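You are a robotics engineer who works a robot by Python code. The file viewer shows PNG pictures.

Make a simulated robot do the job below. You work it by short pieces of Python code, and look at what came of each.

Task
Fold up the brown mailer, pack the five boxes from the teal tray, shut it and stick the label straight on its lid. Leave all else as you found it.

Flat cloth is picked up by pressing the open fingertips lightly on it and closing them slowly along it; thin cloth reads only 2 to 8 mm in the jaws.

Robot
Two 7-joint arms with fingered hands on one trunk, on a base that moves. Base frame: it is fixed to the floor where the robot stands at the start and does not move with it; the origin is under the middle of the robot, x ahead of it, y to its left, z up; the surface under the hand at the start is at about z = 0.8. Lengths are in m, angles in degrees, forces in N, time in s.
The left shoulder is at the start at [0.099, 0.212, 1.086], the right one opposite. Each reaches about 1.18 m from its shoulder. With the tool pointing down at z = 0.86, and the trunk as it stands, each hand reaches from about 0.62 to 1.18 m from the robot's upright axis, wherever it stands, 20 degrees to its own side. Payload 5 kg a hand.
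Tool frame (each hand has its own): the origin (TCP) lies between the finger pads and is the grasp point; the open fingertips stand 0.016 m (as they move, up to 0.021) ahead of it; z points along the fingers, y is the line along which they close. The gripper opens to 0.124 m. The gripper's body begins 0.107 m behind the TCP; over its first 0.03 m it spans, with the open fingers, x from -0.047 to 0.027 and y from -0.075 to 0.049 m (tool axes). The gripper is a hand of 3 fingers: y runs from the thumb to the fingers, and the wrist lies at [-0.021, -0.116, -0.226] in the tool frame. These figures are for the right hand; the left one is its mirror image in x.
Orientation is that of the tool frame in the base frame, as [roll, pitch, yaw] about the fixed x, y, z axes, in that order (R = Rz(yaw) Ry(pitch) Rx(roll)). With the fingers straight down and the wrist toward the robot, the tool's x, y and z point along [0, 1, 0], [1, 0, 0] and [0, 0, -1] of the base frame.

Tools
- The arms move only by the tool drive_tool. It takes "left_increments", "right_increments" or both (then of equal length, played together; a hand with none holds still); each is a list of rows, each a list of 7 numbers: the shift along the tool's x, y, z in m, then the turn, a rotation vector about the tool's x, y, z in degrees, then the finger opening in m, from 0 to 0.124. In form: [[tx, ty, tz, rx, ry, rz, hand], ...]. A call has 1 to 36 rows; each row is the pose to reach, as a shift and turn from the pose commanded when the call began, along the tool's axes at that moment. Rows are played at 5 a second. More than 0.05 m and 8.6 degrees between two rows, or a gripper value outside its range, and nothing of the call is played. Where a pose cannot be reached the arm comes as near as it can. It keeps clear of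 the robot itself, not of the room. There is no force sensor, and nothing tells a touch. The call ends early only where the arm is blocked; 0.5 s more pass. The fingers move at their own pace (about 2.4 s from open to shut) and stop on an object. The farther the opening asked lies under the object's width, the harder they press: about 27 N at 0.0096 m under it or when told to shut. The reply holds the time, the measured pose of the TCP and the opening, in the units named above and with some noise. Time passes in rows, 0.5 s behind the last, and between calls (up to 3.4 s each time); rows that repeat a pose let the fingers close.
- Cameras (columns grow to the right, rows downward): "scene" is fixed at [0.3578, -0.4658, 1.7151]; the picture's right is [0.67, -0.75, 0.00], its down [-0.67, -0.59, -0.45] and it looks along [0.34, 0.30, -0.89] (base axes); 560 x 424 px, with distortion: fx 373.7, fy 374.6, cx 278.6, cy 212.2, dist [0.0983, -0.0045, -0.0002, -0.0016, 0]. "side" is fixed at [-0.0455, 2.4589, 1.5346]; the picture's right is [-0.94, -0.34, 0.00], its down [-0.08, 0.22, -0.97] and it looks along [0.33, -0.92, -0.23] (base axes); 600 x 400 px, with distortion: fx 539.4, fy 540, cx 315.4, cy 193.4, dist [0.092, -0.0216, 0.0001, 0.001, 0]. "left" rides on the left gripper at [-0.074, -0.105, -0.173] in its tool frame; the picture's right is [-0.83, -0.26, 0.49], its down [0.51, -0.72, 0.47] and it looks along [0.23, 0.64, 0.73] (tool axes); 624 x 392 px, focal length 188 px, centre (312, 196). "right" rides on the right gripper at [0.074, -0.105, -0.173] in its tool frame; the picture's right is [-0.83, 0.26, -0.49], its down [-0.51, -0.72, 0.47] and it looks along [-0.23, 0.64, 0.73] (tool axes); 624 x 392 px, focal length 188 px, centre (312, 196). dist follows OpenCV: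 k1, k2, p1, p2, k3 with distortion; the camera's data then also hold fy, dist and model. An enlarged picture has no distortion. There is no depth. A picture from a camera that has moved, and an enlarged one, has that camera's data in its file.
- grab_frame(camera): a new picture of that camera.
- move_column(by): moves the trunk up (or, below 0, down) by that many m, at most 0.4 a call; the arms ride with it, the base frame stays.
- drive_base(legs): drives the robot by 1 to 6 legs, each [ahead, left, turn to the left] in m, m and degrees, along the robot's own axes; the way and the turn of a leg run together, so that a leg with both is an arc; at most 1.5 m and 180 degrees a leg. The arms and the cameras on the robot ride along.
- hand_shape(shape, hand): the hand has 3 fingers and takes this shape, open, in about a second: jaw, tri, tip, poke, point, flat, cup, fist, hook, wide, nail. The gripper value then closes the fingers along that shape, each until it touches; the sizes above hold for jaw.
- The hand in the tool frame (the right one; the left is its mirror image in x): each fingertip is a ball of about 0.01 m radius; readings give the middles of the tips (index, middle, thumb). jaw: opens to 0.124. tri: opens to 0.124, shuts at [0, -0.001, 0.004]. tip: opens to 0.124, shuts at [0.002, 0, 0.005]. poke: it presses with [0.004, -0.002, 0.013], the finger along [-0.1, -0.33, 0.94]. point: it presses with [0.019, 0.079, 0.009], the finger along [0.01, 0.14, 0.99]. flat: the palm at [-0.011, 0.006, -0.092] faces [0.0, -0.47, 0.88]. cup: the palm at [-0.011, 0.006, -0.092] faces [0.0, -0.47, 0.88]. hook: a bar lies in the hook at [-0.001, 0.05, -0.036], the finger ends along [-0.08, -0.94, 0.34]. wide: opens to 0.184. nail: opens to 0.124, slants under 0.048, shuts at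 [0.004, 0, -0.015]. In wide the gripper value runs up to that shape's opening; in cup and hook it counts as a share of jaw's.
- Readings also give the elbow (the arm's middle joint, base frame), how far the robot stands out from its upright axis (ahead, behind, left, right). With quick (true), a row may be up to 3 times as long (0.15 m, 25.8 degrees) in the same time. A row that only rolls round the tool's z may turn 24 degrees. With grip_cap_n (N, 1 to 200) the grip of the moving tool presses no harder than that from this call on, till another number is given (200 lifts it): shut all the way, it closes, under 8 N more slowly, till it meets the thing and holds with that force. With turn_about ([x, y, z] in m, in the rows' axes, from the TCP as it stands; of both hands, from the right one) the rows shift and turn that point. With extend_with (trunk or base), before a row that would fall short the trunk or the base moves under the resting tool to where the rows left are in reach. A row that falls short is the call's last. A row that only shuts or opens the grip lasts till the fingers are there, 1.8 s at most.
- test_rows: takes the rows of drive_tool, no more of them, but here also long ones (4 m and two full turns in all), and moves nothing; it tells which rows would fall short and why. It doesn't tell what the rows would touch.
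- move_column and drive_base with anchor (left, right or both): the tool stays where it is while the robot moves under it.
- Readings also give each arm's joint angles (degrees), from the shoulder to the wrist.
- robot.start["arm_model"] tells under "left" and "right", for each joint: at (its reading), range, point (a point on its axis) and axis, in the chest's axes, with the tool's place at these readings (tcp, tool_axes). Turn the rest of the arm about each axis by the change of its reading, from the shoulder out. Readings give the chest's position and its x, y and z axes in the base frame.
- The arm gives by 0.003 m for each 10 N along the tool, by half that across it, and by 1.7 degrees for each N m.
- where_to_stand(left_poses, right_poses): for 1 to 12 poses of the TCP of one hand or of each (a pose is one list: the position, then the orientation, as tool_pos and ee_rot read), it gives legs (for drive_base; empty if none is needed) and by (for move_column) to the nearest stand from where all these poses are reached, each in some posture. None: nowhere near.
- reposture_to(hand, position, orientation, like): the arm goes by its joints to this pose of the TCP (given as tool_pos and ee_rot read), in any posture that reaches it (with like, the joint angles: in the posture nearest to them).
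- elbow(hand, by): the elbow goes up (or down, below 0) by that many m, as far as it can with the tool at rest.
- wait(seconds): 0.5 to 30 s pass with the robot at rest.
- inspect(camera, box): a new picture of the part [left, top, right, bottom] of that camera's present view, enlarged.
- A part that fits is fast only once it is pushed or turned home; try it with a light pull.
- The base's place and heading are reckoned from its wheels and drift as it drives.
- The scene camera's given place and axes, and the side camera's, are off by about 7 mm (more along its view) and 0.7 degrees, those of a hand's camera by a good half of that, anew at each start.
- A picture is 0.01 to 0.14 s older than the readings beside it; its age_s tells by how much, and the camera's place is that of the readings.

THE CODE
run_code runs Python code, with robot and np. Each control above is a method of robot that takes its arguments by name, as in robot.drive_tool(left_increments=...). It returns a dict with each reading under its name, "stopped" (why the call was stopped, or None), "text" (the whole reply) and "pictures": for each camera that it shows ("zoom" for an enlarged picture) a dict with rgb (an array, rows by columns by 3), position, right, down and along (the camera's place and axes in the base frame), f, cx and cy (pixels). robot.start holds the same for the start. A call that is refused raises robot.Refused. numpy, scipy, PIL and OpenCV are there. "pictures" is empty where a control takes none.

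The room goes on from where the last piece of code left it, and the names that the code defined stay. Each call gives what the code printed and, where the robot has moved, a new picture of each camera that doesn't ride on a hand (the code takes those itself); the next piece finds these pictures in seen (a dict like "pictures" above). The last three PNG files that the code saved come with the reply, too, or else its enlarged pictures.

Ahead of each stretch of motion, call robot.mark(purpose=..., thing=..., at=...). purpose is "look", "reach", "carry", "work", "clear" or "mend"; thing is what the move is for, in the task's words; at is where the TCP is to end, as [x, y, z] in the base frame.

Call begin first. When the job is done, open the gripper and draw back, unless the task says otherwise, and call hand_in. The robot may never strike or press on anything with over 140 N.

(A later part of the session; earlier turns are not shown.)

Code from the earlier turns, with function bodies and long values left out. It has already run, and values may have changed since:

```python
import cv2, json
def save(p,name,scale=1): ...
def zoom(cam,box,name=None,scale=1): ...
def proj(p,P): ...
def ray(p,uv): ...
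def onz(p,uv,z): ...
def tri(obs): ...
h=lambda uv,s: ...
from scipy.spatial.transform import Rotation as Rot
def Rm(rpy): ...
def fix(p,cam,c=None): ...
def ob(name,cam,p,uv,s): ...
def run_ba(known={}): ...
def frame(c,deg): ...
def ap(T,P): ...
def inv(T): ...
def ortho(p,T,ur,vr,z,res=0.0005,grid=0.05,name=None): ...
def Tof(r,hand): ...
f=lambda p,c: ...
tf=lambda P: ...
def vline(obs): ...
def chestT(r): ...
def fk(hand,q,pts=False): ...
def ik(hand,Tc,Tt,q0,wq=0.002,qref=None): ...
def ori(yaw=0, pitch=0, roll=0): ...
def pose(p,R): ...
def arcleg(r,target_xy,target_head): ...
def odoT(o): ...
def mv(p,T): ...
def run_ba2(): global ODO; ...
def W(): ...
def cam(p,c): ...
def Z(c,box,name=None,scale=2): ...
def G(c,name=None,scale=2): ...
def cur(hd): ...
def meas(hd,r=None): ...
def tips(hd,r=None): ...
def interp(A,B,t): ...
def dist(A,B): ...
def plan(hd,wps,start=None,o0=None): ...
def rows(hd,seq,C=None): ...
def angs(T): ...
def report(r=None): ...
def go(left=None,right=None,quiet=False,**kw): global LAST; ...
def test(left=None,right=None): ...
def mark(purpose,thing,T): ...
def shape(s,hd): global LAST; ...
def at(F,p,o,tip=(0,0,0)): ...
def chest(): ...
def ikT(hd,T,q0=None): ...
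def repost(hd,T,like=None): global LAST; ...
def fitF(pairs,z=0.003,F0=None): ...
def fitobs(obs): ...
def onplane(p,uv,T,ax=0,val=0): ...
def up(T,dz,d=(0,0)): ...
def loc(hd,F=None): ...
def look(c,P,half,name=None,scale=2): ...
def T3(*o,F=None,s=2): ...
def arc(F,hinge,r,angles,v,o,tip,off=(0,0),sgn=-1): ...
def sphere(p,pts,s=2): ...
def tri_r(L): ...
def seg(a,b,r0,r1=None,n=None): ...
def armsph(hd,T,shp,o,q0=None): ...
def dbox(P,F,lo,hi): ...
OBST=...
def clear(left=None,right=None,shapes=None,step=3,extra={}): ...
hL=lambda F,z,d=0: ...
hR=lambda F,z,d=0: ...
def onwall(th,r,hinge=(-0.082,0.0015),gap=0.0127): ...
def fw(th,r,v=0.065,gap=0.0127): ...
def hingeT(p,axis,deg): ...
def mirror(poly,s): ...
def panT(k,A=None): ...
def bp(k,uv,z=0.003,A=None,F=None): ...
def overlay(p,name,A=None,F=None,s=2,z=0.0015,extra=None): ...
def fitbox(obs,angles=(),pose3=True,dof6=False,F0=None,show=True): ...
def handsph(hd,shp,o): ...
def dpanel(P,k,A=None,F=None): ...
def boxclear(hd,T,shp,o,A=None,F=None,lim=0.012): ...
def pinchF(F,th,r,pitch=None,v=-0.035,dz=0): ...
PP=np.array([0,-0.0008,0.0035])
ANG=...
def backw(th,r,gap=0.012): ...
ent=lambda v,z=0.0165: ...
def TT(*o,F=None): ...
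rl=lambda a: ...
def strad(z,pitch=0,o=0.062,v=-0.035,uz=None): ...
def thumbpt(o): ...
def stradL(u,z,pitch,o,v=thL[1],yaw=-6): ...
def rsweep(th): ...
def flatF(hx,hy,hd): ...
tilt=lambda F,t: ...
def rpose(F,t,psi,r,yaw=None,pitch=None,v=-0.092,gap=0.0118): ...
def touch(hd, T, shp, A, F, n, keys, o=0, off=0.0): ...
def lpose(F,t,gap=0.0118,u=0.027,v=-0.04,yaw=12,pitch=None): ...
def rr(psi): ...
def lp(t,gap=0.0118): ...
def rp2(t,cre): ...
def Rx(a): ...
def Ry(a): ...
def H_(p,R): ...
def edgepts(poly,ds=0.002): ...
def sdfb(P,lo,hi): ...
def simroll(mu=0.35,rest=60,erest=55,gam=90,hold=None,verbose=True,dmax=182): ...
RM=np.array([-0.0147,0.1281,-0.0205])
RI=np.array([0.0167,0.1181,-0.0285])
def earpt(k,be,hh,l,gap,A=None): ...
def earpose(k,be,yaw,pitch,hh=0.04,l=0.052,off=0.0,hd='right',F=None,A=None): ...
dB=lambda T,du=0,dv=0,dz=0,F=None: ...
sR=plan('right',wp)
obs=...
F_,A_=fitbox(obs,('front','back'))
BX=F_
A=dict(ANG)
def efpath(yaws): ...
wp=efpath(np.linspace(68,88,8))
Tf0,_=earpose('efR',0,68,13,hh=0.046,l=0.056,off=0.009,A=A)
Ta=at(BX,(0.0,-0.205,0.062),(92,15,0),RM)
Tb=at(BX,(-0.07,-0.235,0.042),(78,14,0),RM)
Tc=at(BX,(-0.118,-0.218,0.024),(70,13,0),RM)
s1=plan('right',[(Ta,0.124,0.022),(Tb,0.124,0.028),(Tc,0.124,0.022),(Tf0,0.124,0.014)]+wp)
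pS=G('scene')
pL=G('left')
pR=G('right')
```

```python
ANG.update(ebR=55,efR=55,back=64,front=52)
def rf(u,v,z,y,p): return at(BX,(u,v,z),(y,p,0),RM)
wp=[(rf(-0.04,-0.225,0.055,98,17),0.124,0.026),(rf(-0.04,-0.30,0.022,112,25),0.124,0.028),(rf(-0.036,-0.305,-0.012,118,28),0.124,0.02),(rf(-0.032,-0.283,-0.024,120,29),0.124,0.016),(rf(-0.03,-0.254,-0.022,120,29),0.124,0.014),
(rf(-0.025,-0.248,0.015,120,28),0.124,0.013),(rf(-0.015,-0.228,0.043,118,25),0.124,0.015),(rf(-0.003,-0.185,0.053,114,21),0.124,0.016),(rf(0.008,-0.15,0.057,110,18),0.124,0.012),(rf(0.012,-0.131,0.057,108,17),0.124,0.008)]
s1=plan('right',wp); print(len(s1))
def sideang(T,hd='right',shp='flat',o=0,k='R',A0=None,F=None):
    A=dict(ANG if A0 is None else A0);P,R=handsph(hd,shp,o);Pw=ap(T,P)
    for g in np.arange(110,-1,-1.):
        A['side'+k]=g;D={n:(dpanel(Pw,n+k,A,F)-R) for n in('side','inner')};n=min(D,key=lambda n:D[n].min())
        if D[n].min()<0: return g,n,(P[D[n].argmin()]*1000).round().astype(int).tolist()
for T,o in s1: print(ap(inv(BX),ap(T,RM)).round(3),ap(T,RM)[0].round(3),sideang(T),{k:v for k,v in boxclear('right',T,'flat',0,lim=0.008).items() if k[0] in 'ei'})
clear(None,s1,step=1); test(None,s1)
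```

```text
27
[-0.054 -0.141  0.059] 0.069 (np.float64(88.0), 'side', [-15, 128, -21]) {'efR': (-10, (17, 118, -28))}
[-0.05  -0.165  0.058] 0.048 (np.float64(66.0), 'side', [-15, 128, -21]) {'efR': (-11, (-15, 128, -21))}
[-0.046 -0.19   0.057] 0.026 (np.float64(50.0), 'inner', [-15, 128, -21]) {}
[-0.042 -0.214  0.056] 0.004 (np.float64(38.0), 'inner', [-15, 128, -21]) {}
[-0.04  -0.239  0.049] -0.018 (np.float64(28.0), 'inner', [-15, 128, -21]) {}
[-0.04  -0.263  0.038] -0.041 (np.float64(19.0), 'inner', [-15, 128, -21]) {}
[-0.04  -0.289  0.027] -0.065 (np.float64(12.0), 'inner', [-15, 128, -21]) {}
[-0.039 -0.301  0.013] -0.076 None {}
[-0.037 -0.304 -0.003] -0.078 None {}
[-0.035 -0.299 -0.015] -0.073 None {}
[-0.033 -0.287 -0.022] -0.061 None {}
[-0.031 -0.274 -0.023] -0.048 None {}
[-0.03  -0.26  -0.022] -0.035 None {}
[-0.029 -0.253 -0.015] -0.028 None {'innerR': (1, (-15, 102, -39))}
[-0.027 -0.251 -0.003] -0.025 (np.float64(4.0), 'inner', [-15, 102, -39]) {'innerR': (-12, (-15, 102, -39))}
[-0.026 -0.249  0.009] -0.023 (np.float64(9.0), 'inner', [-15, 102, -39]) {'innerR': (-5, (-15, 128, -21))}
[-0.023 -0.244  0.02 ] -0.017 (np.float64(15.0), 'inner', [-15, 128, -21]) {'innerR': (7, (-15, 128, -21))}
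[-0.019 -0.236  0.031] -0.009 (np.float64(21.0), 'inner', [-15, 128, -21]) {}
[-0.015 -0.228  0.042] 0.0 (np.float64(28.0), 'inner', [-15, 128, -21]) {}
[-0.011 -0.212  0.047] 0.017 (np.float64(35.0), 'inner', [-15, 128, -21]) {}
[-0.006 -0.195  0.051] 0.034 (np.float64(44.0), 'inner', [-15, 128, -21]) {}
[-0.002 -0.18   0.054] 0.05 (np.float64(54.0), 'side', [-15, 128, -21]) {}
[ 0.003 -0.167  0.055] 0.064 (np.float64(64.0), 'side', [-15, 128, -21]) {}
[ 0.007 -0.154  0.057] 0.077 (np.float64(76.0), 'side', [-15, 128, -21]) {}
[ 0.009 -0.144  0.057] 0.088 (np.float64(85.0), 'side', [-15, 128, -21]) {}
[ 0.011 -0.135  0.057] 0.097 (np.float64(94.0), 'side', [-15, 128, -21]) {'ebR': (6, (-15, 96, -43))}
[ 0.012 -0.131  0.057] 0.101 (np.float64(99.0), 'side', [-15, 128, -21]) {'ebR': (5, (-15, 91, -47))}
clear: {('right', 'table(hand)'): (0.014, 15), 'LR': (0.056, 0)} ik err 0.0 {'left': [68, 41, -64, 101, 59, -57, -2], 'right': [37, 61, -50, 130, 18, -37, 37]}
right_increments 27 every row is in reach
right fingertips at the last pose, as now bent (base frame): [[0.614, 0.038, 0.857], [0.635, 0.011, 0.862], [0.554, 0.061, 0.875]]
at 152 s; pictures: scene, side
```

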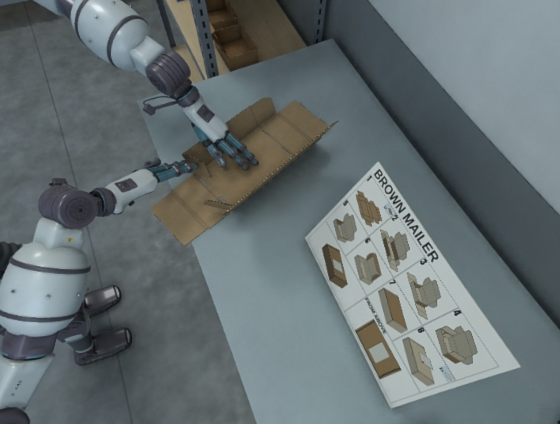

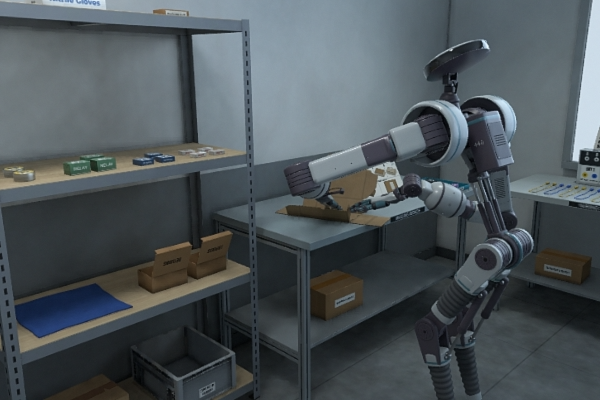

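```python
mark('work','brown mailer right side wall',s1[-1][0])
go(None,s1)
ANG.update(ebR=97,efR=97,back=65,front=54,sideR=95)
pS=G('scene'); pL=G('left'); pR=G('right')
overlay(pS,'s.png'); overlay(pL,'l.png'); overlay(pR,'r.png')
```

```text
["right joints allow a turn about the tool's z of: [150.0, -260.0]"]
left pos [ 0.1585 -0.2784 -0.0106] err mm [ 2.1 -1.7  5.4] rot err [-1.2 -0.9  0.4] w 0.1187 flat q [87, 45, -88, 102, 63, -42, 8] elb [-0.14  0.18  0.32]
   tips [[0.217, -0.3844, 0.0177], [0.2487, -0.3752, 0.011], [0.1588, -0.3652, 0.0456]]
right pos [-0.0009 -0.482   0.0063] err mm [-0.4  3.7  6.4] rot err [ 0.5 -2.   1.5] w 0.0 flat q [35, 61, -49, 130, 17, -35, 35] elb [-0.38 -0.97  0.24]
   tips [[0.0658, -0.4071, 0.0652], [0.0994, -0.418, 0.079], [0.0029, -0.4126, 0.0824]]
t 157.8 stopped None
at 158 s; pictures: scene, side, s.png, l.png, r.png
```

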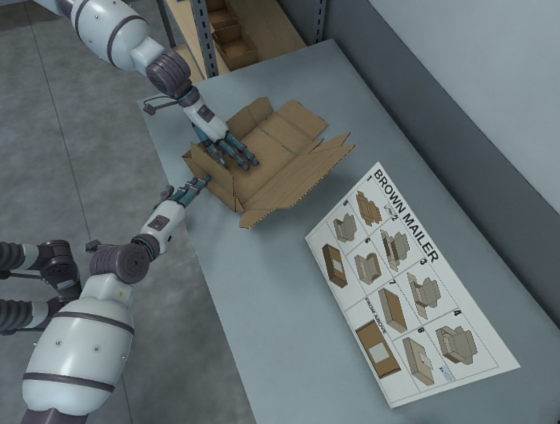

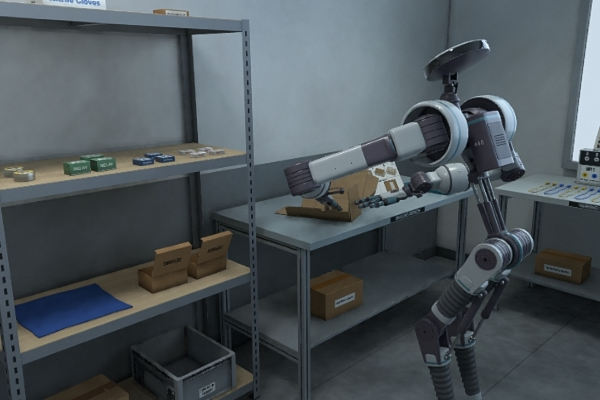

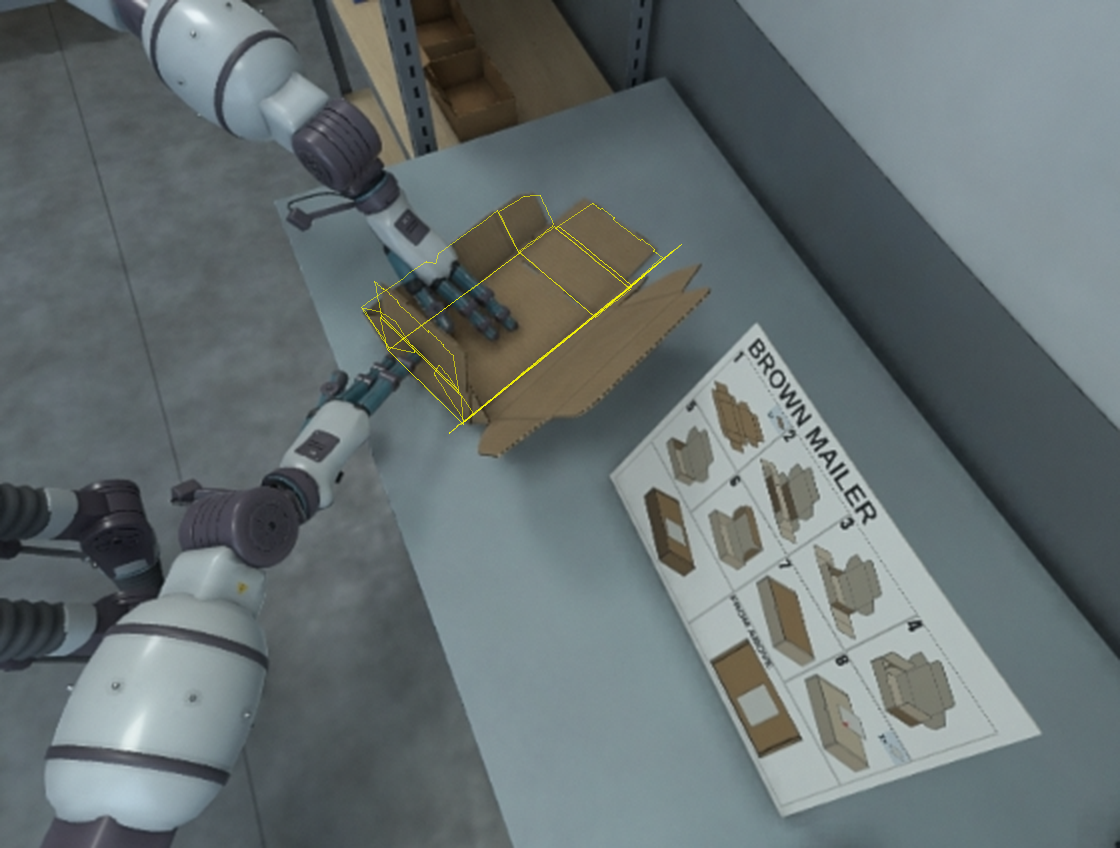

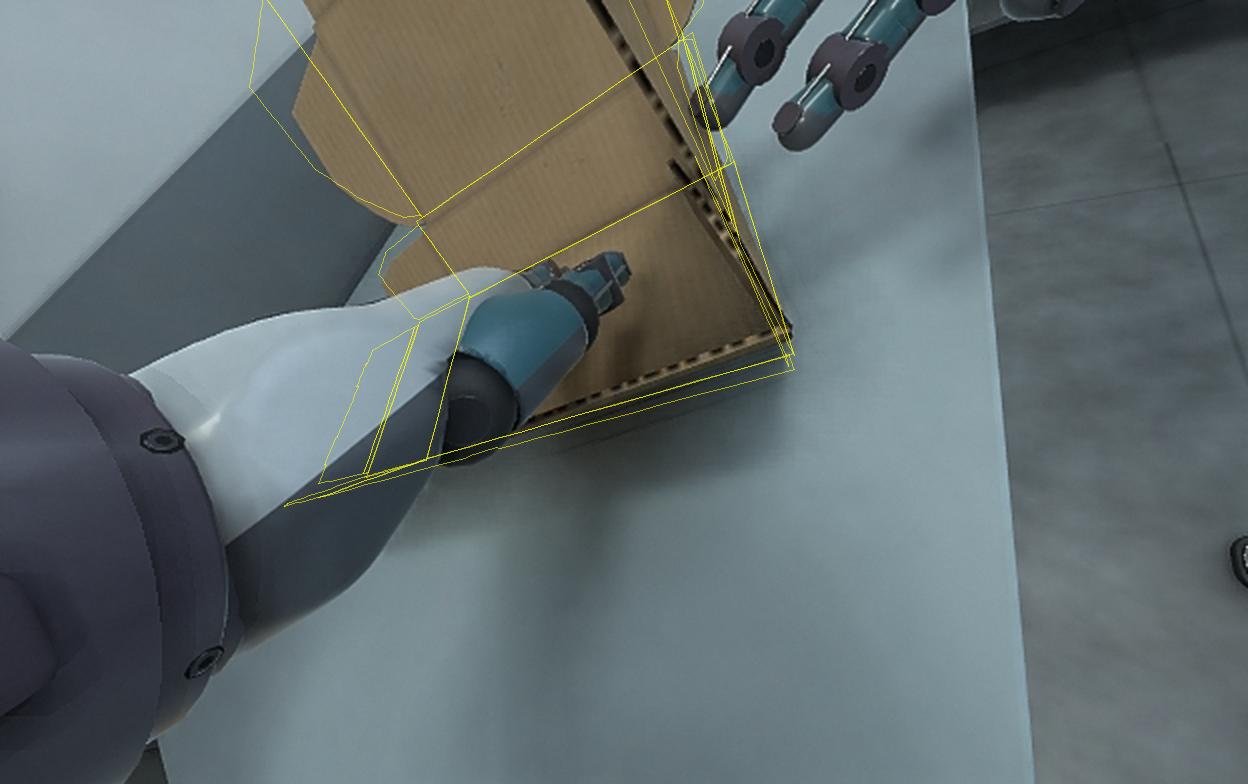

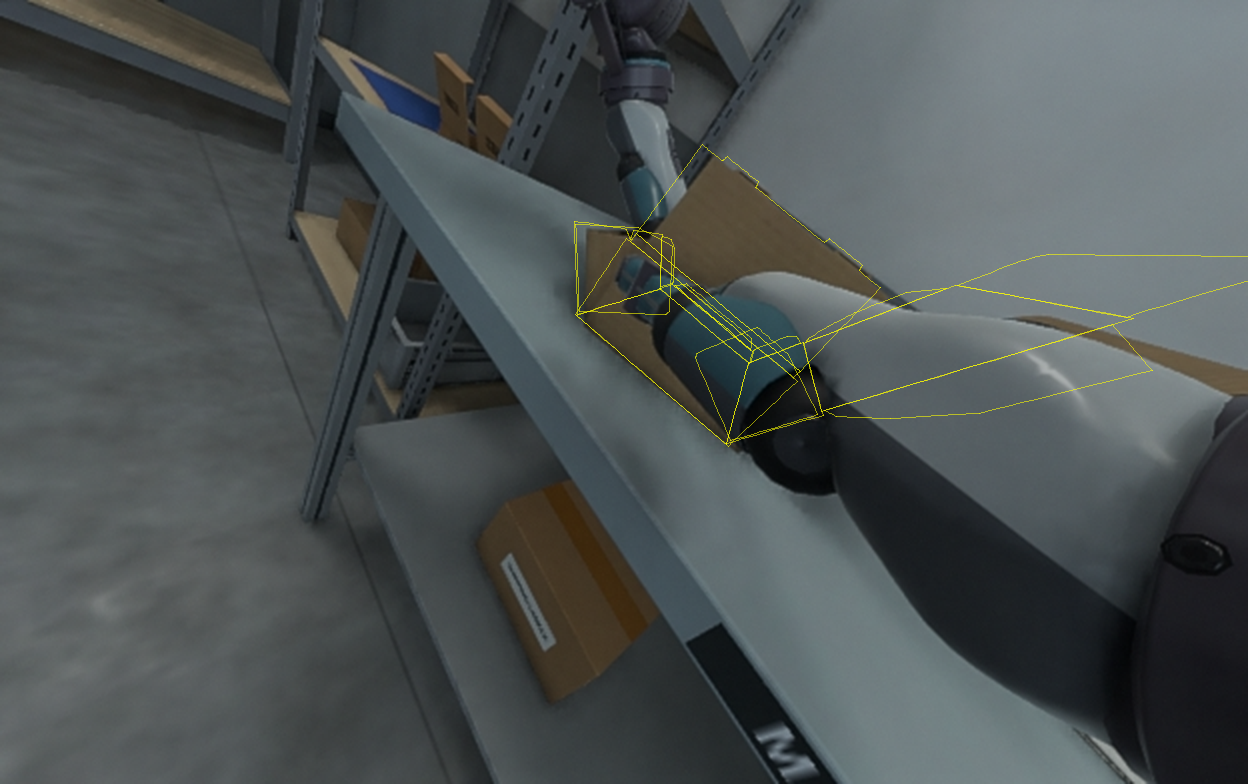

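```python
ANG.update(back=48)
obs=[('efL',(-0.136,0.202),pS,(533,192),2),('innerL',(-0.0755,0.279),pS,(587,198),2),('innerL',(0.0755,0.279),pS,(657,248),2),('dustL',(0.285,0.1805),pS,(701,264),2),('dustL',(0.285,0.1805),pL,(293,113),2),('lid',(0.155,0.119),pL,(418,226),2),('front',(-0.154,-0.126),pS,(366,309),2),('innerR',(-0.0755,-0.279),pR,(702,146),2),('innerR',(0.0755,-0.279),pR,(881,287),2),('base',(-0.082,-0.128),pR,(579,314),2),('base',(0.081,-0.128),pR,(729,443),2),('dustR',(0.285,-0.1805),pS,(496,457),2),('innerR',(-0.0755,-0.279),pS,(378,284),2)]
F_,A_=fitbox(obs,('front','back','lid','sideR'))
overlay(pS,'s.png',A_,F_)
look('scene',ap(BX,(0,-0.1,0.05)),0.14,'z1.png'); look('side',ap(BX,(0,-0.1,0.05)),0.16,'z2.png')
```

```text
pose [ 0.2228 -0.3674 -0.    ] [  0.   -0.  -67.9] {'front': np.float64(56.9), 'back': np.float64(57.4), 'lid': np.float64(-9.3), 'sideR': np.float64(94.6)} res mm [3.8 3.1 0.9 1.5 0.8 1.  4.5 2.2 1.2 1.8 2.  2.5 3.1]
at 158 s; pictures: s.png, z1.png, z2.png
```

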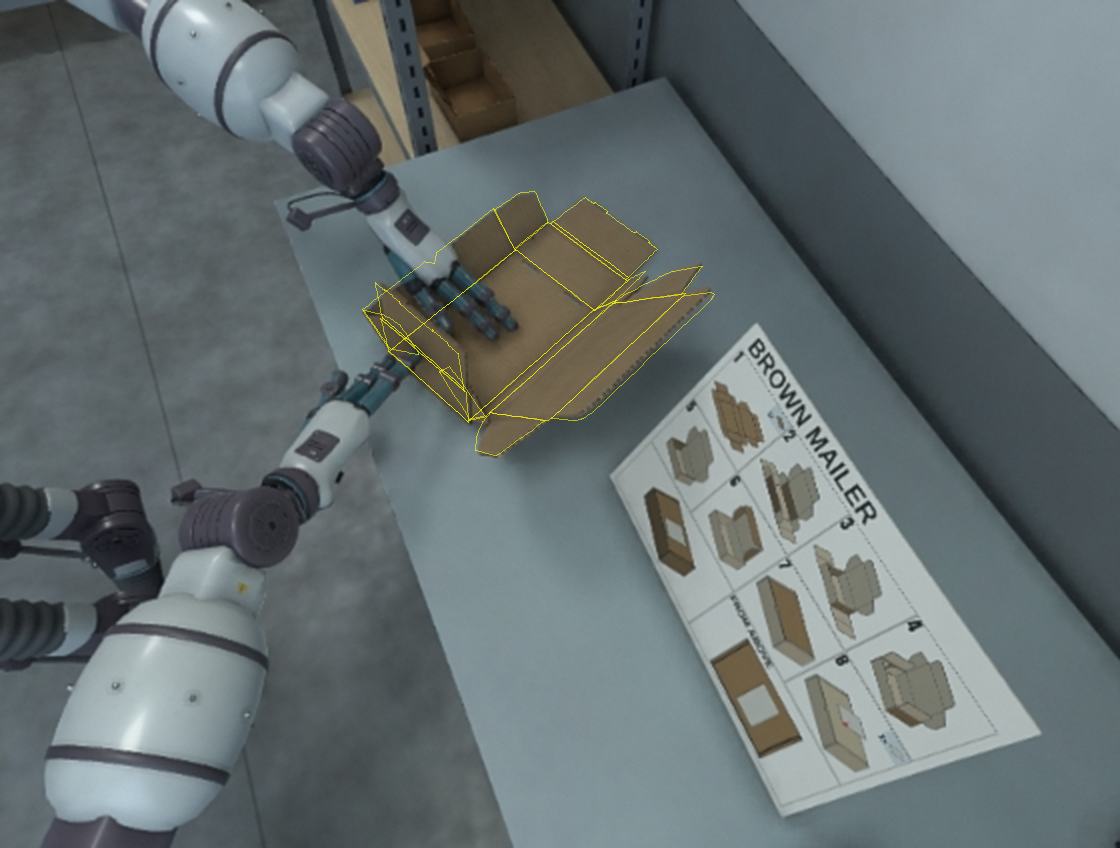

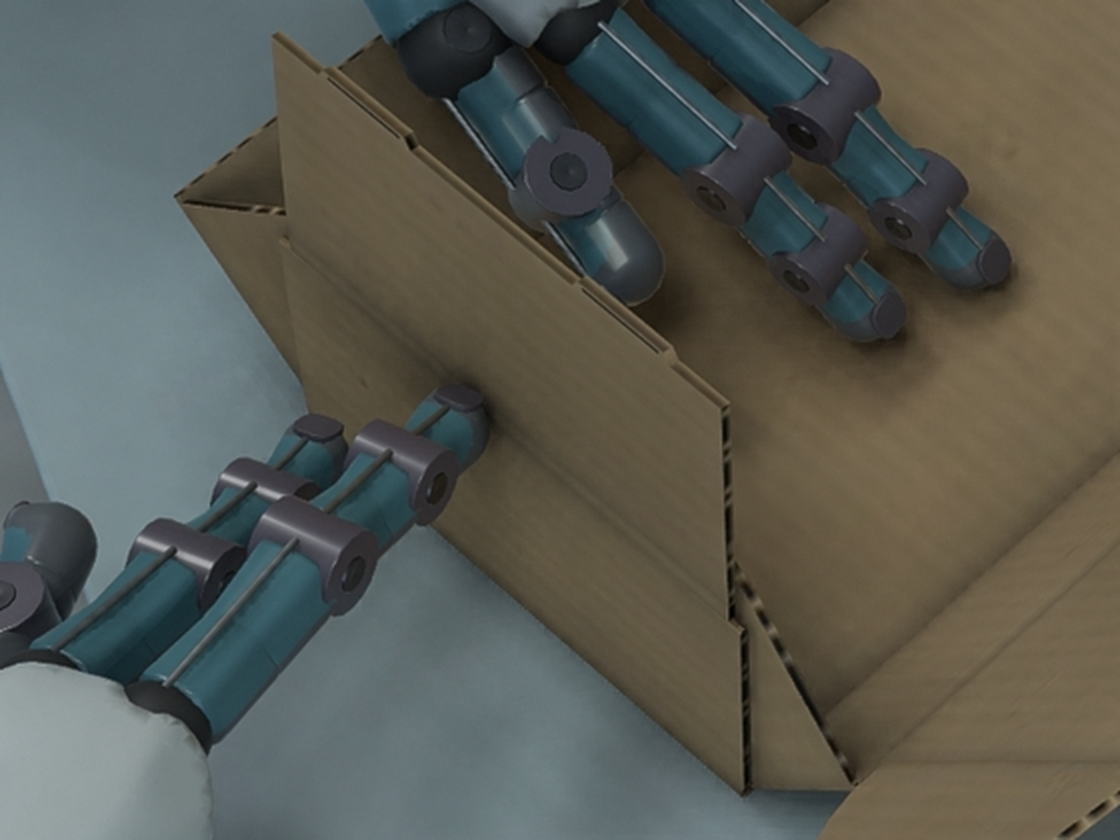

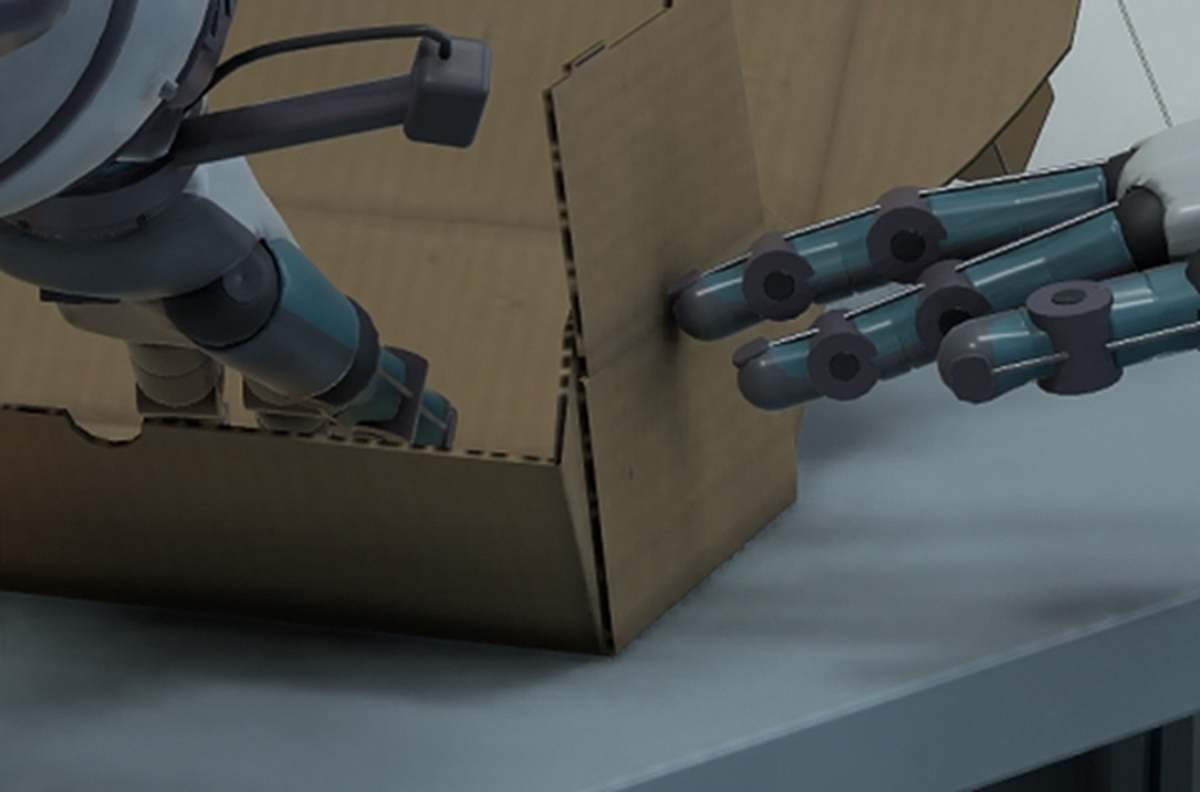

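```python
BX=F_.copy(); ANG.update(front=56,back=55,lid=-6)
print(OBST.keys())
print(json.dumps(robot.start['arm_model']['right'])[:1200])
```

```text
dict_keys(['post', 'shelf', 'board', 'stand', 'wall'])
{"at": [94.03, 58.35, -32.4, 130.69, -117.75, 102.96, -127.99], "range": [[-66.0, 170.0], [-23.0, 147.0], [-147.0, 147.0], [2.0, 144.0], [-164.0, 164.0], [-115.0, 115.0], [-172.0, 172.0]], "point": [[0.02, -0.128, 0.0], [0.02, -0.2117, 0.0], [0.0951, -0.3339, 0.0053], [0.2846, -0.6089, 0.049], [0.3023, -0.5169, 0.1608], [0.2899, -0.2863, 0.3527], [0.3426, -0.2863, 0.3367]], "axis": [[0.0, -1.0, 0.0], [0.0703, 0.0, -0.9975], [0.5234, -0.8513, 0.0369], [-0.7547, -0.443, 0.4839], [-0.0412, 0.7682, 0.6389], [-0.2281, 0.6154, -0.7545], [0.9572, 0.0, -0.2893]], "slides": [false, false, false, false, false, false, false], "tcp": [0.5165, -0.2649, 0.239], "tool_axes": [[-0.0001, 1.0, -0.0003], [0.8071, 0.0002, 0.5904], [0.5904, -0.0002, -0.8071]]}
at 158 s; pictures: none, as the robot has not moved
```

```python
def clampR(phi,yaw=0,roll=0,sg=1):
    # sg=1: left hand from the box's left; tool y toward the back, tool z toward -v, tilted down by phi
    z=np.array([0,-sg*np.cos(np.radians(phi)),-np.sin(np.radians(phi))]);y=np.array([1.,0,0]);R=np.c_[np.cross(y,z),y,z]
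    return Rot.from_euler('z',yaw,degrees=True).as_matrix()@Rot.from_rotvec(z*np.radians(roll)).as_matrix()@R
def rollpose(F,pitch,thumb=(-0.0115,0.04),o=0.06,u=0.0,sg=-1,yaw=0):
    # sg=-1 right side
    return at(F,(u,sg*(0.128-thumb[0]),thumb[1]),(-sg*90+yaw,pitch,0),(0,-(o/2+0.0105),0.003))
def show(hd,T,shp='jaw',o=0.1,q0=None):
    P,R,nh,q,e=armsph(hd,T,shp,o,q0);D={k:(dbox(P,*ob_)-R).min() for k,ob_ in OBST.items()};D['tab']=(dbox(P[nh-12:],np.eye(4),(0,-1.4,-0.04),(0.7,0,0))-R[nh-12:]).min()
    return f"{q.round().astype(int).tolist()} e{e:.3f} "+str({k:round(float(v),3) for k,v in D.items() if v<0.07})
for c,hdg in [((0.2,-0.36),-40),((0.18,-0.35),-25),((0.15,-0.33),-25),((0.15,-0.33),-10),((0.13,-0.28),-10),((0.13,-0.28),0)]:
    F=frame([*c,0],hdg);print(c,hdg)
    print('  L clamp',show('left',at(F,(0,0.09,0.04),clampR(27))))
    for p_ in(62,35,-10): print('  R roll',p_,show('right',rollpose(F,p_)))
    print('  R pinch',show('right',at(F,(-0.082,0.03,0.05),(0,0,0)),o=0.01))
for p_ in (10,25,35): print('pinch now R',p_,show('right',at(BX,(-0.112,0.0,0.043),(0,p_,0)),o=0.01),'L',show('left',at(BX,(-0.112,0.0,0.043),(0,p_,0)),o=0.01))
```

```text
(0.2, -0.36) -40
  L clamp [73, 27, -55, 54, 125, -69, -20] e0.000 {'post': 0.032, 'shelf': 0.049, 'tab': 0.066}
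  R roll 62 [32, 49, -38, 107, 8, 20, 36] e0.000 {'tab': 0.025}
  R roll 35 [60, 59, -66, 115, 41, -9, 18] e0.000 {}
  R roll -10 [75, 43, -67, 107, 59, -67, 8] e0.000 {}
  R pinch [49, -5, -39, 99, -25, -113, 66] e0.000 {}
(0.18, -0.35) -25
  L clamp [63, 40, -54, 77, 123, -47, -8] e0.000 {'post': 0.044, 'tab': 0.065}
  R roll 62 [60, 57, -70, 98, 19, 38, 36] e0.000 {'tab': 0.015}
  R roll 35 [105, 57, -119, 106, 41, 17, 29] e0.000 {}
  R roll -10 [79, 43, -71, 104, 70, -64, -10] e0.000 {}
  R pinch [48, 4, -45, 109, -15, -110, 62] e0.000 {}
(0.15, -0.33) -25
  L clamp [61, 44, -54, 82, 125, -46, -9] e0.000 {'post': 0.046, 'tab': 0.068}
  R roll 62 [55, 57, -66, 102, 18, 35, 35] e0.000 {'tab': 0.015}
  R roll 35 [101, 58, -115, 111, 46, 13, 21] e0.000 {}
  R roll -10 [78, 43, -71, 108, 67, -65, -5] e0.000 {}
  R pinch [45, 0, -45, 111, -20, -111, 60] e0.000 {}
(0.15, -0.33) -10
  L clamp [55, 52, -55, 96, 118, -25, 5] e0.000 {'tab': 0.068}
  R roll 62 [78, 54, -91, 88, 17, 54, 44] e0.000 {'tab': 0.015}
  R roll 35 [113, 49, -129, 98, 25, 32, 44] e0.000 {}
  R roll -10 [83, 42, -75, 101, 79, -64, -26] e0.000 {}
  R pinch [49, 11, -50, 117, -5, -106, 58] e0.000 {}
(0.13, -0.28) -10
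  L clamp [50, 56, -50, 97, 124, -28, -2] e0.000 {}
  R roll 62 [77, 52, -91, 93, 19, 48, 40] e0.000 {'tab': 0.015}
  R roll 35 [113, 46, -129, 102, 33, 27, 37] e0.000 {}
  R roll -10 [82, 38, -76, 103, 75, -65, -20] e0.000 {}
  R pinch [47, 5, -51, 115, -11, -108, 56] e0.000 {}
(0.13, -0.28) 0
  L clamp [48, 60, -53, 105, 113, -12, 14] e0.000 {}
  R roll 62 [86, 46, -100, 82, 16, 61, 47] e0.000 {'tab': 0.015}
  R roll 35 [113, 42, -129, 93, 19, 39, 49] e0.000 {}
  R roll -10 [85, 37, -78, 98, 82, -65, -34] e0.000 {}
  R pinch [50, 12, -54, 118, -1, -103, 55] e0.000 {}
pinch now R 10 [49, -22, -29, 80, -56, -114, 80] e0.000 {} L [85, 49, -81, 99, 91, -37, -30] e0.000 {}
pinch now R 25 [48, -22, -33, 74, -70, -112, 82] e0.012 {'tab': 0.068} L [73, 51, -70, 98, 110, -29, -53] e0.000 {}
pinch now R 35 [48, -22, -36, 68, -78, -112, 84] e0.016 {'tab': 0.046} L [58, 48, -53, 96, 119, -32, -69] e0.000 {}
at 158 s; pictures: none, as the robot has not moved
```

```python
print(PP, OBST['post'][1:],OBST['shelf'][1:])
for c,hdg in [((0.12,-0.22),0),((0.13,-0.22),8),((0.14,-0.225),15),((0.17,-0.225),15)]:
    F=frame([*c,0],hdg);print(c,hdg,'flap corners',ap(F,[[-0.0755,0.279,0],[0.0755,0.279,0]])[:,:2].round(3).tolist(),'front',ap(F,[[-0.082,0.128,0],[-0.082,-0.128,0]])[:,:2].round(3).tolist())
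    print('  L clamp',show('left',at(F,(0,0.09,0.04),clampR(27))),' ears',show('left',at(F,(0,0.17,0.04),clampR(27))))
    print('  L under',show('left',at(F,(-0.0,0.26,-0.02),clampR(10))))
    for p_ in(60,35,-10): print('  R roll',p_,show('right',rollpose(F,p_)),' L roll',show('left',rollpose(F,p_,sg=1)))
    print('  R pinch',show('right',at(F,(-0.082,0.03,0.05),(0,0,0)),o=0.01),show('right',at(F,(-0.11,0.03,0.043),(0,30,0)),o=0.01))
    print('  L pinch',show('left',at(F,(-0.11,0.03,0.043),(0,30,0)),o=0.01))
```

```text
[ 0.     -0.0008  0.0035] ((0.25, 0.06, -1), (0.3, 0.11, 1)) ((0.255, 0.06, 0.22), (0.72, 1.2, 0.32))
(0.12, -0.22) 0 flap corners [[0.044, 0.059], [0.196, 0.059]] front [[0.038, -0.092], [0.038, -0.348]]
  L clamp [38, 62, -42, 103, 125, -19, 0] e0.000 {}  ears [32, 64, -32, 97, 135, -28, -12] e0.000 {}
  L under [26, 44, -8, 72, 136, -59, -19] e0.000 {'post': 0.049}
  R roll 60 [88, 43, -103, 86, 19, 53, 44] e0.000 {'tab': 0.023}  L roll [45, 42, -24, 74, 144, -85, -97] e0.000 {'post': 0.063}
  R roll 35 [114, 36, -132, 95, 29, 35, 43] e0.000 {}  L roll [58, 56, -48, 86, 137, -67, -91] e0.000 {'post': 0.054, 'shelf': 0.064}
  R roll -10 [86, 31, -79, 98, 79, -66, -28] e0.000 {}  L roll [90, 56, -85, 100, 96, -61, -52] e0.000 {}
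  R pinch [49, 4, -56, 114, -7, -104, 54] e0.000 {} [26, 3, -56, 119, -49, -76, 51] e0.000 {}
  L pinch [41, 57, -65, 138, -28, -73, 84] e0.000 {}
(0.13, -0.22) 8 flap corners [[0.016, 0.046], [0.166, 0.067]] front [[0.031, -0.105], [0.067, -0.358]]
  L clamp [35, 63, -41, 108, 101, -9, 25] e0.000 {}  ears [23, 65, -26, 104, 128, -17, -3] e0.000 {}
  L under [16, 42, -1, 82, 135, -49, -18] e0.000 {}
  R roll 60 [92, 36, -107, 75, 17, 65, 49] e0.000 {'board': 0.066, 'tab': 0.023}  L roll [37, 41, -15, 81, 140, -78, -94] e0.000 {}
  R roll 35 [69, 35, -60, 85, 125, -58, -80] e0.000 {}  L roll [54, 59, -46, 92, 137, -57, -89] e0.000 {}
  R roll -10 [88, 29, -80, 92, 85, -67, -40] e0.000 {}  L roll [90, 57, -85, 102, 93, -57, -43] e0.000 {}
  R pinch [53, 10, -58, 116, 2, -100, 53] e0.000 {} [28, 9, -55, 122, -40, -71, 48] e0.000 {}
  L pinch [42, 50, -66, 136, -30, -85, 83] e0.000 {}
(0.14, -0.225) 15 flap corners [[-0.005, 0.025], [0.141, 0.064]] front [[0.028, -0.123], [0.094, -0.37]]
  L clamp [27, 59, -32, 112, 47, -11, 77] e0.000 {}  ears [56, 77, -74, 110, 83, 11, 54] e0.000 {}
  L under [8, 41, 3, 90, 134, -39, -17] e0.000 {}
  R roll 60 [94, 30, -110, 63, 16, 76, 53] e0.000 {'board': 0.03, 'stand': 0.044, 'tab': 0.023}  L roll [31, 39, -9, 87, 138, -70, -93] e0.000 {}
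  R roll 35 [72, 30, -59, 76, 127, -69, -85] e0.000 {}  L roll [49, 61, -44, 97, 136, -48, -86] e0.000 {}
  R roll -10 [90, 27, -81, 86, 90, -69, -51] e0.000 {}  L roll [90, 57, -85, 104, 89, -55, -33] e0.000 {}
  R pinch [56, 15, -59, 117, 9, -95, 50] e0.000 {} [30, 15, -53, 124, -30, -66, 45] e0.000 {}
  L pinch [42, 42, -65, 134, -32, -93, 81] e0.000 {}
(0.17, -0.225) 15 flap corners [[0.025, 0.025], [0.171, 0.064]] front [[0.058, -0.123], [0.124, -0.37]]
  L clamp [33, 58, -37, 108, 52, -11, 73] e0.000 {}  ears [52, 73, -66, 106, 72, 7, 65] e0.000 {}
  L under [13, 41, 0, 87, 134, -40, -16] e0.000 {}
  R roll 60 [94, 26, -110, 55, 17, 80, 55] e0.000 {'board': 0.01, 'stand': 0.036, 'tab': 0.023}  L roll [35, 39, -12, 83, 138, -71, -93] e0.000 {}
  R roll 35 [74, 27, -58, 69, 127, -72, -87] e0.000 {}  L roll [52, 58, -44, 93, 134, -50, -85] e0.000 {}
  R roll -10 [90, 25, -81, 80, 92, -70, -55] e0.000 {}  L roll [90, 55, -85, 100, 90, -56, -36] e0.000 {}
  R pinch [59, 15, -59, 113, 12, -92, 50] e0.000 {} [33, 15, -53, 122, -28, -65, 45] e0.000 {}
  L pinch [45, 42, -65, 131, -29, -92, 81] e0.000 {}
at 158 s; pictures: none, as the robot has not moved
```

```python
I4=np.eye(4)
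def lpinch(F,th,r,v=0.03,pitch=None,dz=0,yaw=0,roll=0):
    u,z=onwall(th,r,gap=0);return at(F,(u,v,z+dz),(yaw,(88-th) if pitch is None else pitch,roll),PP)
Rw=at(I4,(-0.05,-0.57,0.14),(12,22,0))
sR=plan('right',[(rf(0.008,-0.165,0.066,108,17),0.124,0.014),(rf(-0.005,-0.225,0.066,104,18),0.124,0.022),(Rw,0.124,0.035)])
TL=cur('left'); Lp=lpinch(BX,55,0.135,pitch=27)
sL=[(TL,0.124)]*4+plan('left',[(dB(TL,-0.005,0,0.04),0.124,0.02),(up(interp(TL,Lp,0.5),0.04),0.124,0.03),(Lp,0.124,0.03)])
A=dict(ANG);A.update(sideR=50,ebR=62,efR=62,front=53,back=56)
print(len(sL),len(sR))
print([boxclear('left',T,'flat',0,A,BX,0.01) for T,o in sL[4:]], boxclear('left',Lp,'jaw',0.124,A,BX,0.04))
print([boxclear('right',T,'flat',0,A,BX,0.01) for T,o in sR], boxclear('right',Rw,'jaw',0.124,A,BX,0.06))
clear(sL,sR); test(sL,sR)
```

```text
12 11
[{'base': (-6, (15, 128, -21))}, {}, {}, {}, {}, {}, {}, {}] {}
[{'efR': (8, (17, 118, -28)), 'sideR': (-2, (16, 108, -36)), 'spineR': (-6, (16, 102, -39)), 'innerR': (-12, (-15, 86, -51))}, {'sideR': (-2, (17, 118, -28)), 'spineR': (-6, (17, 118, -28)), 'innerR': (-12, (-15, 96, -43))}, {'sideR': (-2, (-15, 123, -24)), 'spineR': (-5, (-15, 123, -24)), 'innerR': (-12, (-15, 112, -32))}, {'sideR': (3, (-15, 128, -21)), 'spineR': (-3, (-15, 128, -21)), 'innerR': (-7, (-15, 128, -21))}, {'innerR': (8, (-15, 128, -21))}, {}, {'innerR': (-3, (-15, 128, -21))}, {'innerR': (1, (-15, 128, -21))}, {}, {}, {}] {'innerR': (47, (8, 71, 5))}
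clear: {('left', 'table(hand)'): (-0.011, 0), ('right', 'table(hand)'): (0.048, 0), 'LR': (0.063, 0)} ik err 0.1085 {'left': [66, 54, -53, 100, 110, -40, -53], 'right': [11, 74, -21, 143, 0, -57, 68]}
left_increments 12 every row is in reach
left fingertips at the last pose, as now bent (base frame): [[0.787, 0.082, 0.997], [0.818, 0.068, 0.997], [0.755, 0.141, 0.999]]
right_increments 11 right hand would fall short: row 8, 9, 10, 11 (row 8: joint 4 at its end (1 is at the shoulder); short by 0.017 m and 3.0 degrees; the last pose is in reach with the trunk moved by 0.05 m; with extend_with the robot looks for a place from which the rows are in reach)
right fingertips at the last pose, as now bent (base frame): [[0.534, -0.061, 1.004], [0.545, -0.095, 1.018], [0.489, -0.016, 1.019]]
at 158 s; pictures: scene, side
```

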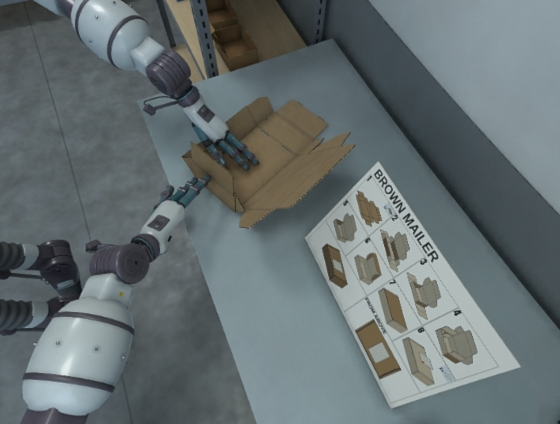

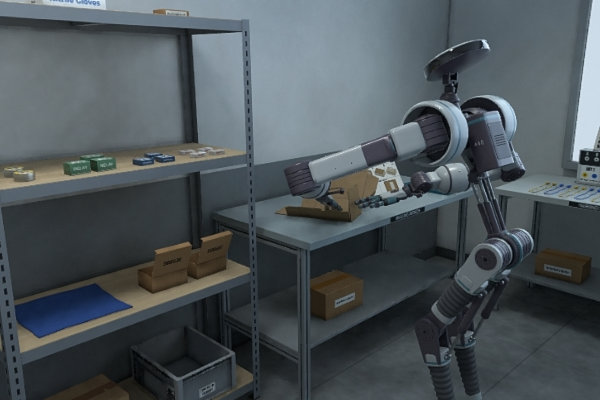

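```python
Rw=at(I4,(-0.06,-0.6,0.05),(45,17,0))
sR=plan('right',[(rf(0.008,-0.165,0.064,108,17),0.124,0.014),(rf(0.002,-0.225,0.06,108,18),0.124,0.022),(Rw,0.124,0.03)])
print(len(sR),[boxclear('right',T,'flat',0,A,BX,0.01) for T,o in sR[4:]], boxclear('right',Rw,'jaw',0.124,A,BX,0.08))
clear(sL,sR); test(sL,sR)
```

```text
10 [{}, {}, {}, {}, {'innerR': (6, (-15, 128, -21))}, {'innerR': (3, (-15, 128, -21))}] {'innerR': (51, (-16, 80, -16))}
clear: {('left', 'table(hand)'): (-0.011, 0), ('right', 'table(hand)'): (0.048, 0), 'LR': (0.063, 0)} ik err 0.0 {'left': [66, 54, -53, 100, 110, -40, -53], 'right': [29, 86, -46, 134, 29, -14, 33]}
left_increments 12 every row is in reach
left fingertips at the last pose, as now bent (base frame): [[0.787, 0.082, 0.997], [0.818, 0.068, 0.997], [0.755, 0.141, 0.999]]
right_increments 10 every row is in reach
right fingertips at the last pose, as now bent (base frame): [[0.504, -0.029, 0.906], [0.533, -0.05, 0.918], [0.443, -0.014, 0.925]]
at 158 s; pictures: scene, side
```

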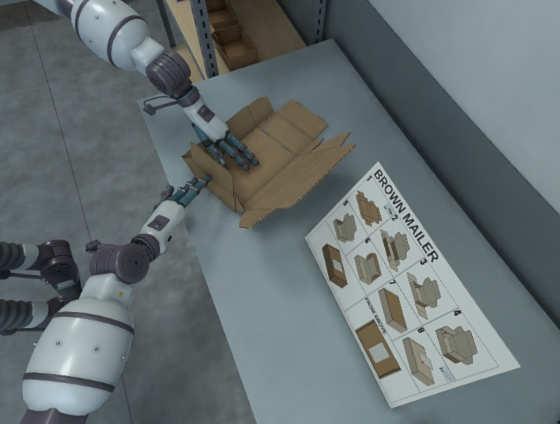

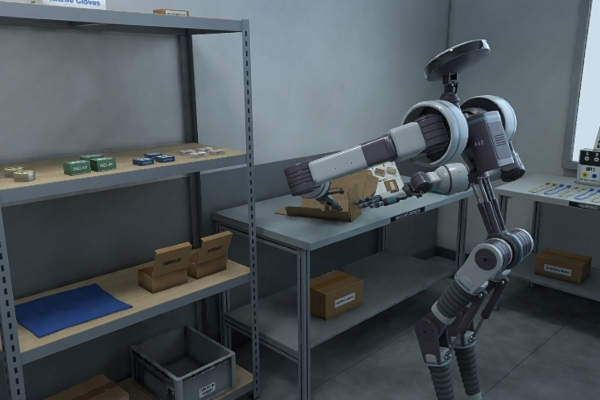

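```python
Rw=at(I4,(-0.07,-0.61,0.035),(45,17,0))
sR=plan('right',[(rf(0.008,-0.165,0.064,108,17),0.124,0.014),(rf(0.002,-0.225,0.06,108,18),0.124,0.022),(Rw,0.124,0.03)])
mark('reach','brown mailer front wall',lpinch(BX,55,0.05))
go(sL,sR,quiet=True); shape('jaw','left'); shape('jaw','right'); report()
ANG.update(A)
pS=G('scene'); pL=G('left'); pR=G('right')
overlay(pS,'s.png'); overlay(pL,'l.png'); overlay(pR,'r.png')
```

```text
["left joints allow a turn about the tool's z of: [150.0, -10.0]", "right joints allow a turn about the tool's z of: [0.0, 0.0]"]
[[-0.0075, 0.0722, 0.0032], [0.0148, 0.0734, 0.0042], [-0.0122, -0.064, 0.0047]] 0.118
[[0.0093, 0.0722, 0.0032], [-0.0154, 0.0739, 0.0046], [0.0077, -0.0649, 0.0046]] 0.1176
left pos [ 0.1903 -0.2075  0.1162] err mm [0.  0.1 0.6] rot err [0.2 0.2 0.3] w 0.1149 jaw q [76, 57, -69, 100, 120, -33, -58] elb [-0.22  0.24  0.33]
   tips [[0.2078, -0.2716, 0.1447], [0.2299, -0.2623, 0.1448], [0.1662, -0.1475, 0.0813]]
right pos [-0.0702 -0.6097  0.0344] err mm [-0.2  0.3 -0.6] rot err [0.3 0.  0.1] w 0.1176 jaw q [25, 87, -44, 133, 22, -11, 38] elb [-0.44 -1.04  0.43]
   tips [[-0.0274, -0.5536, 0.0527], [-0.0085, -0.5696, 0.0518], [-0.1185, -0.6472, 0.0108]]
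t 162.8 stopped None
at 163 s; pictures: scene, side, s.png, l.png, r.png
```

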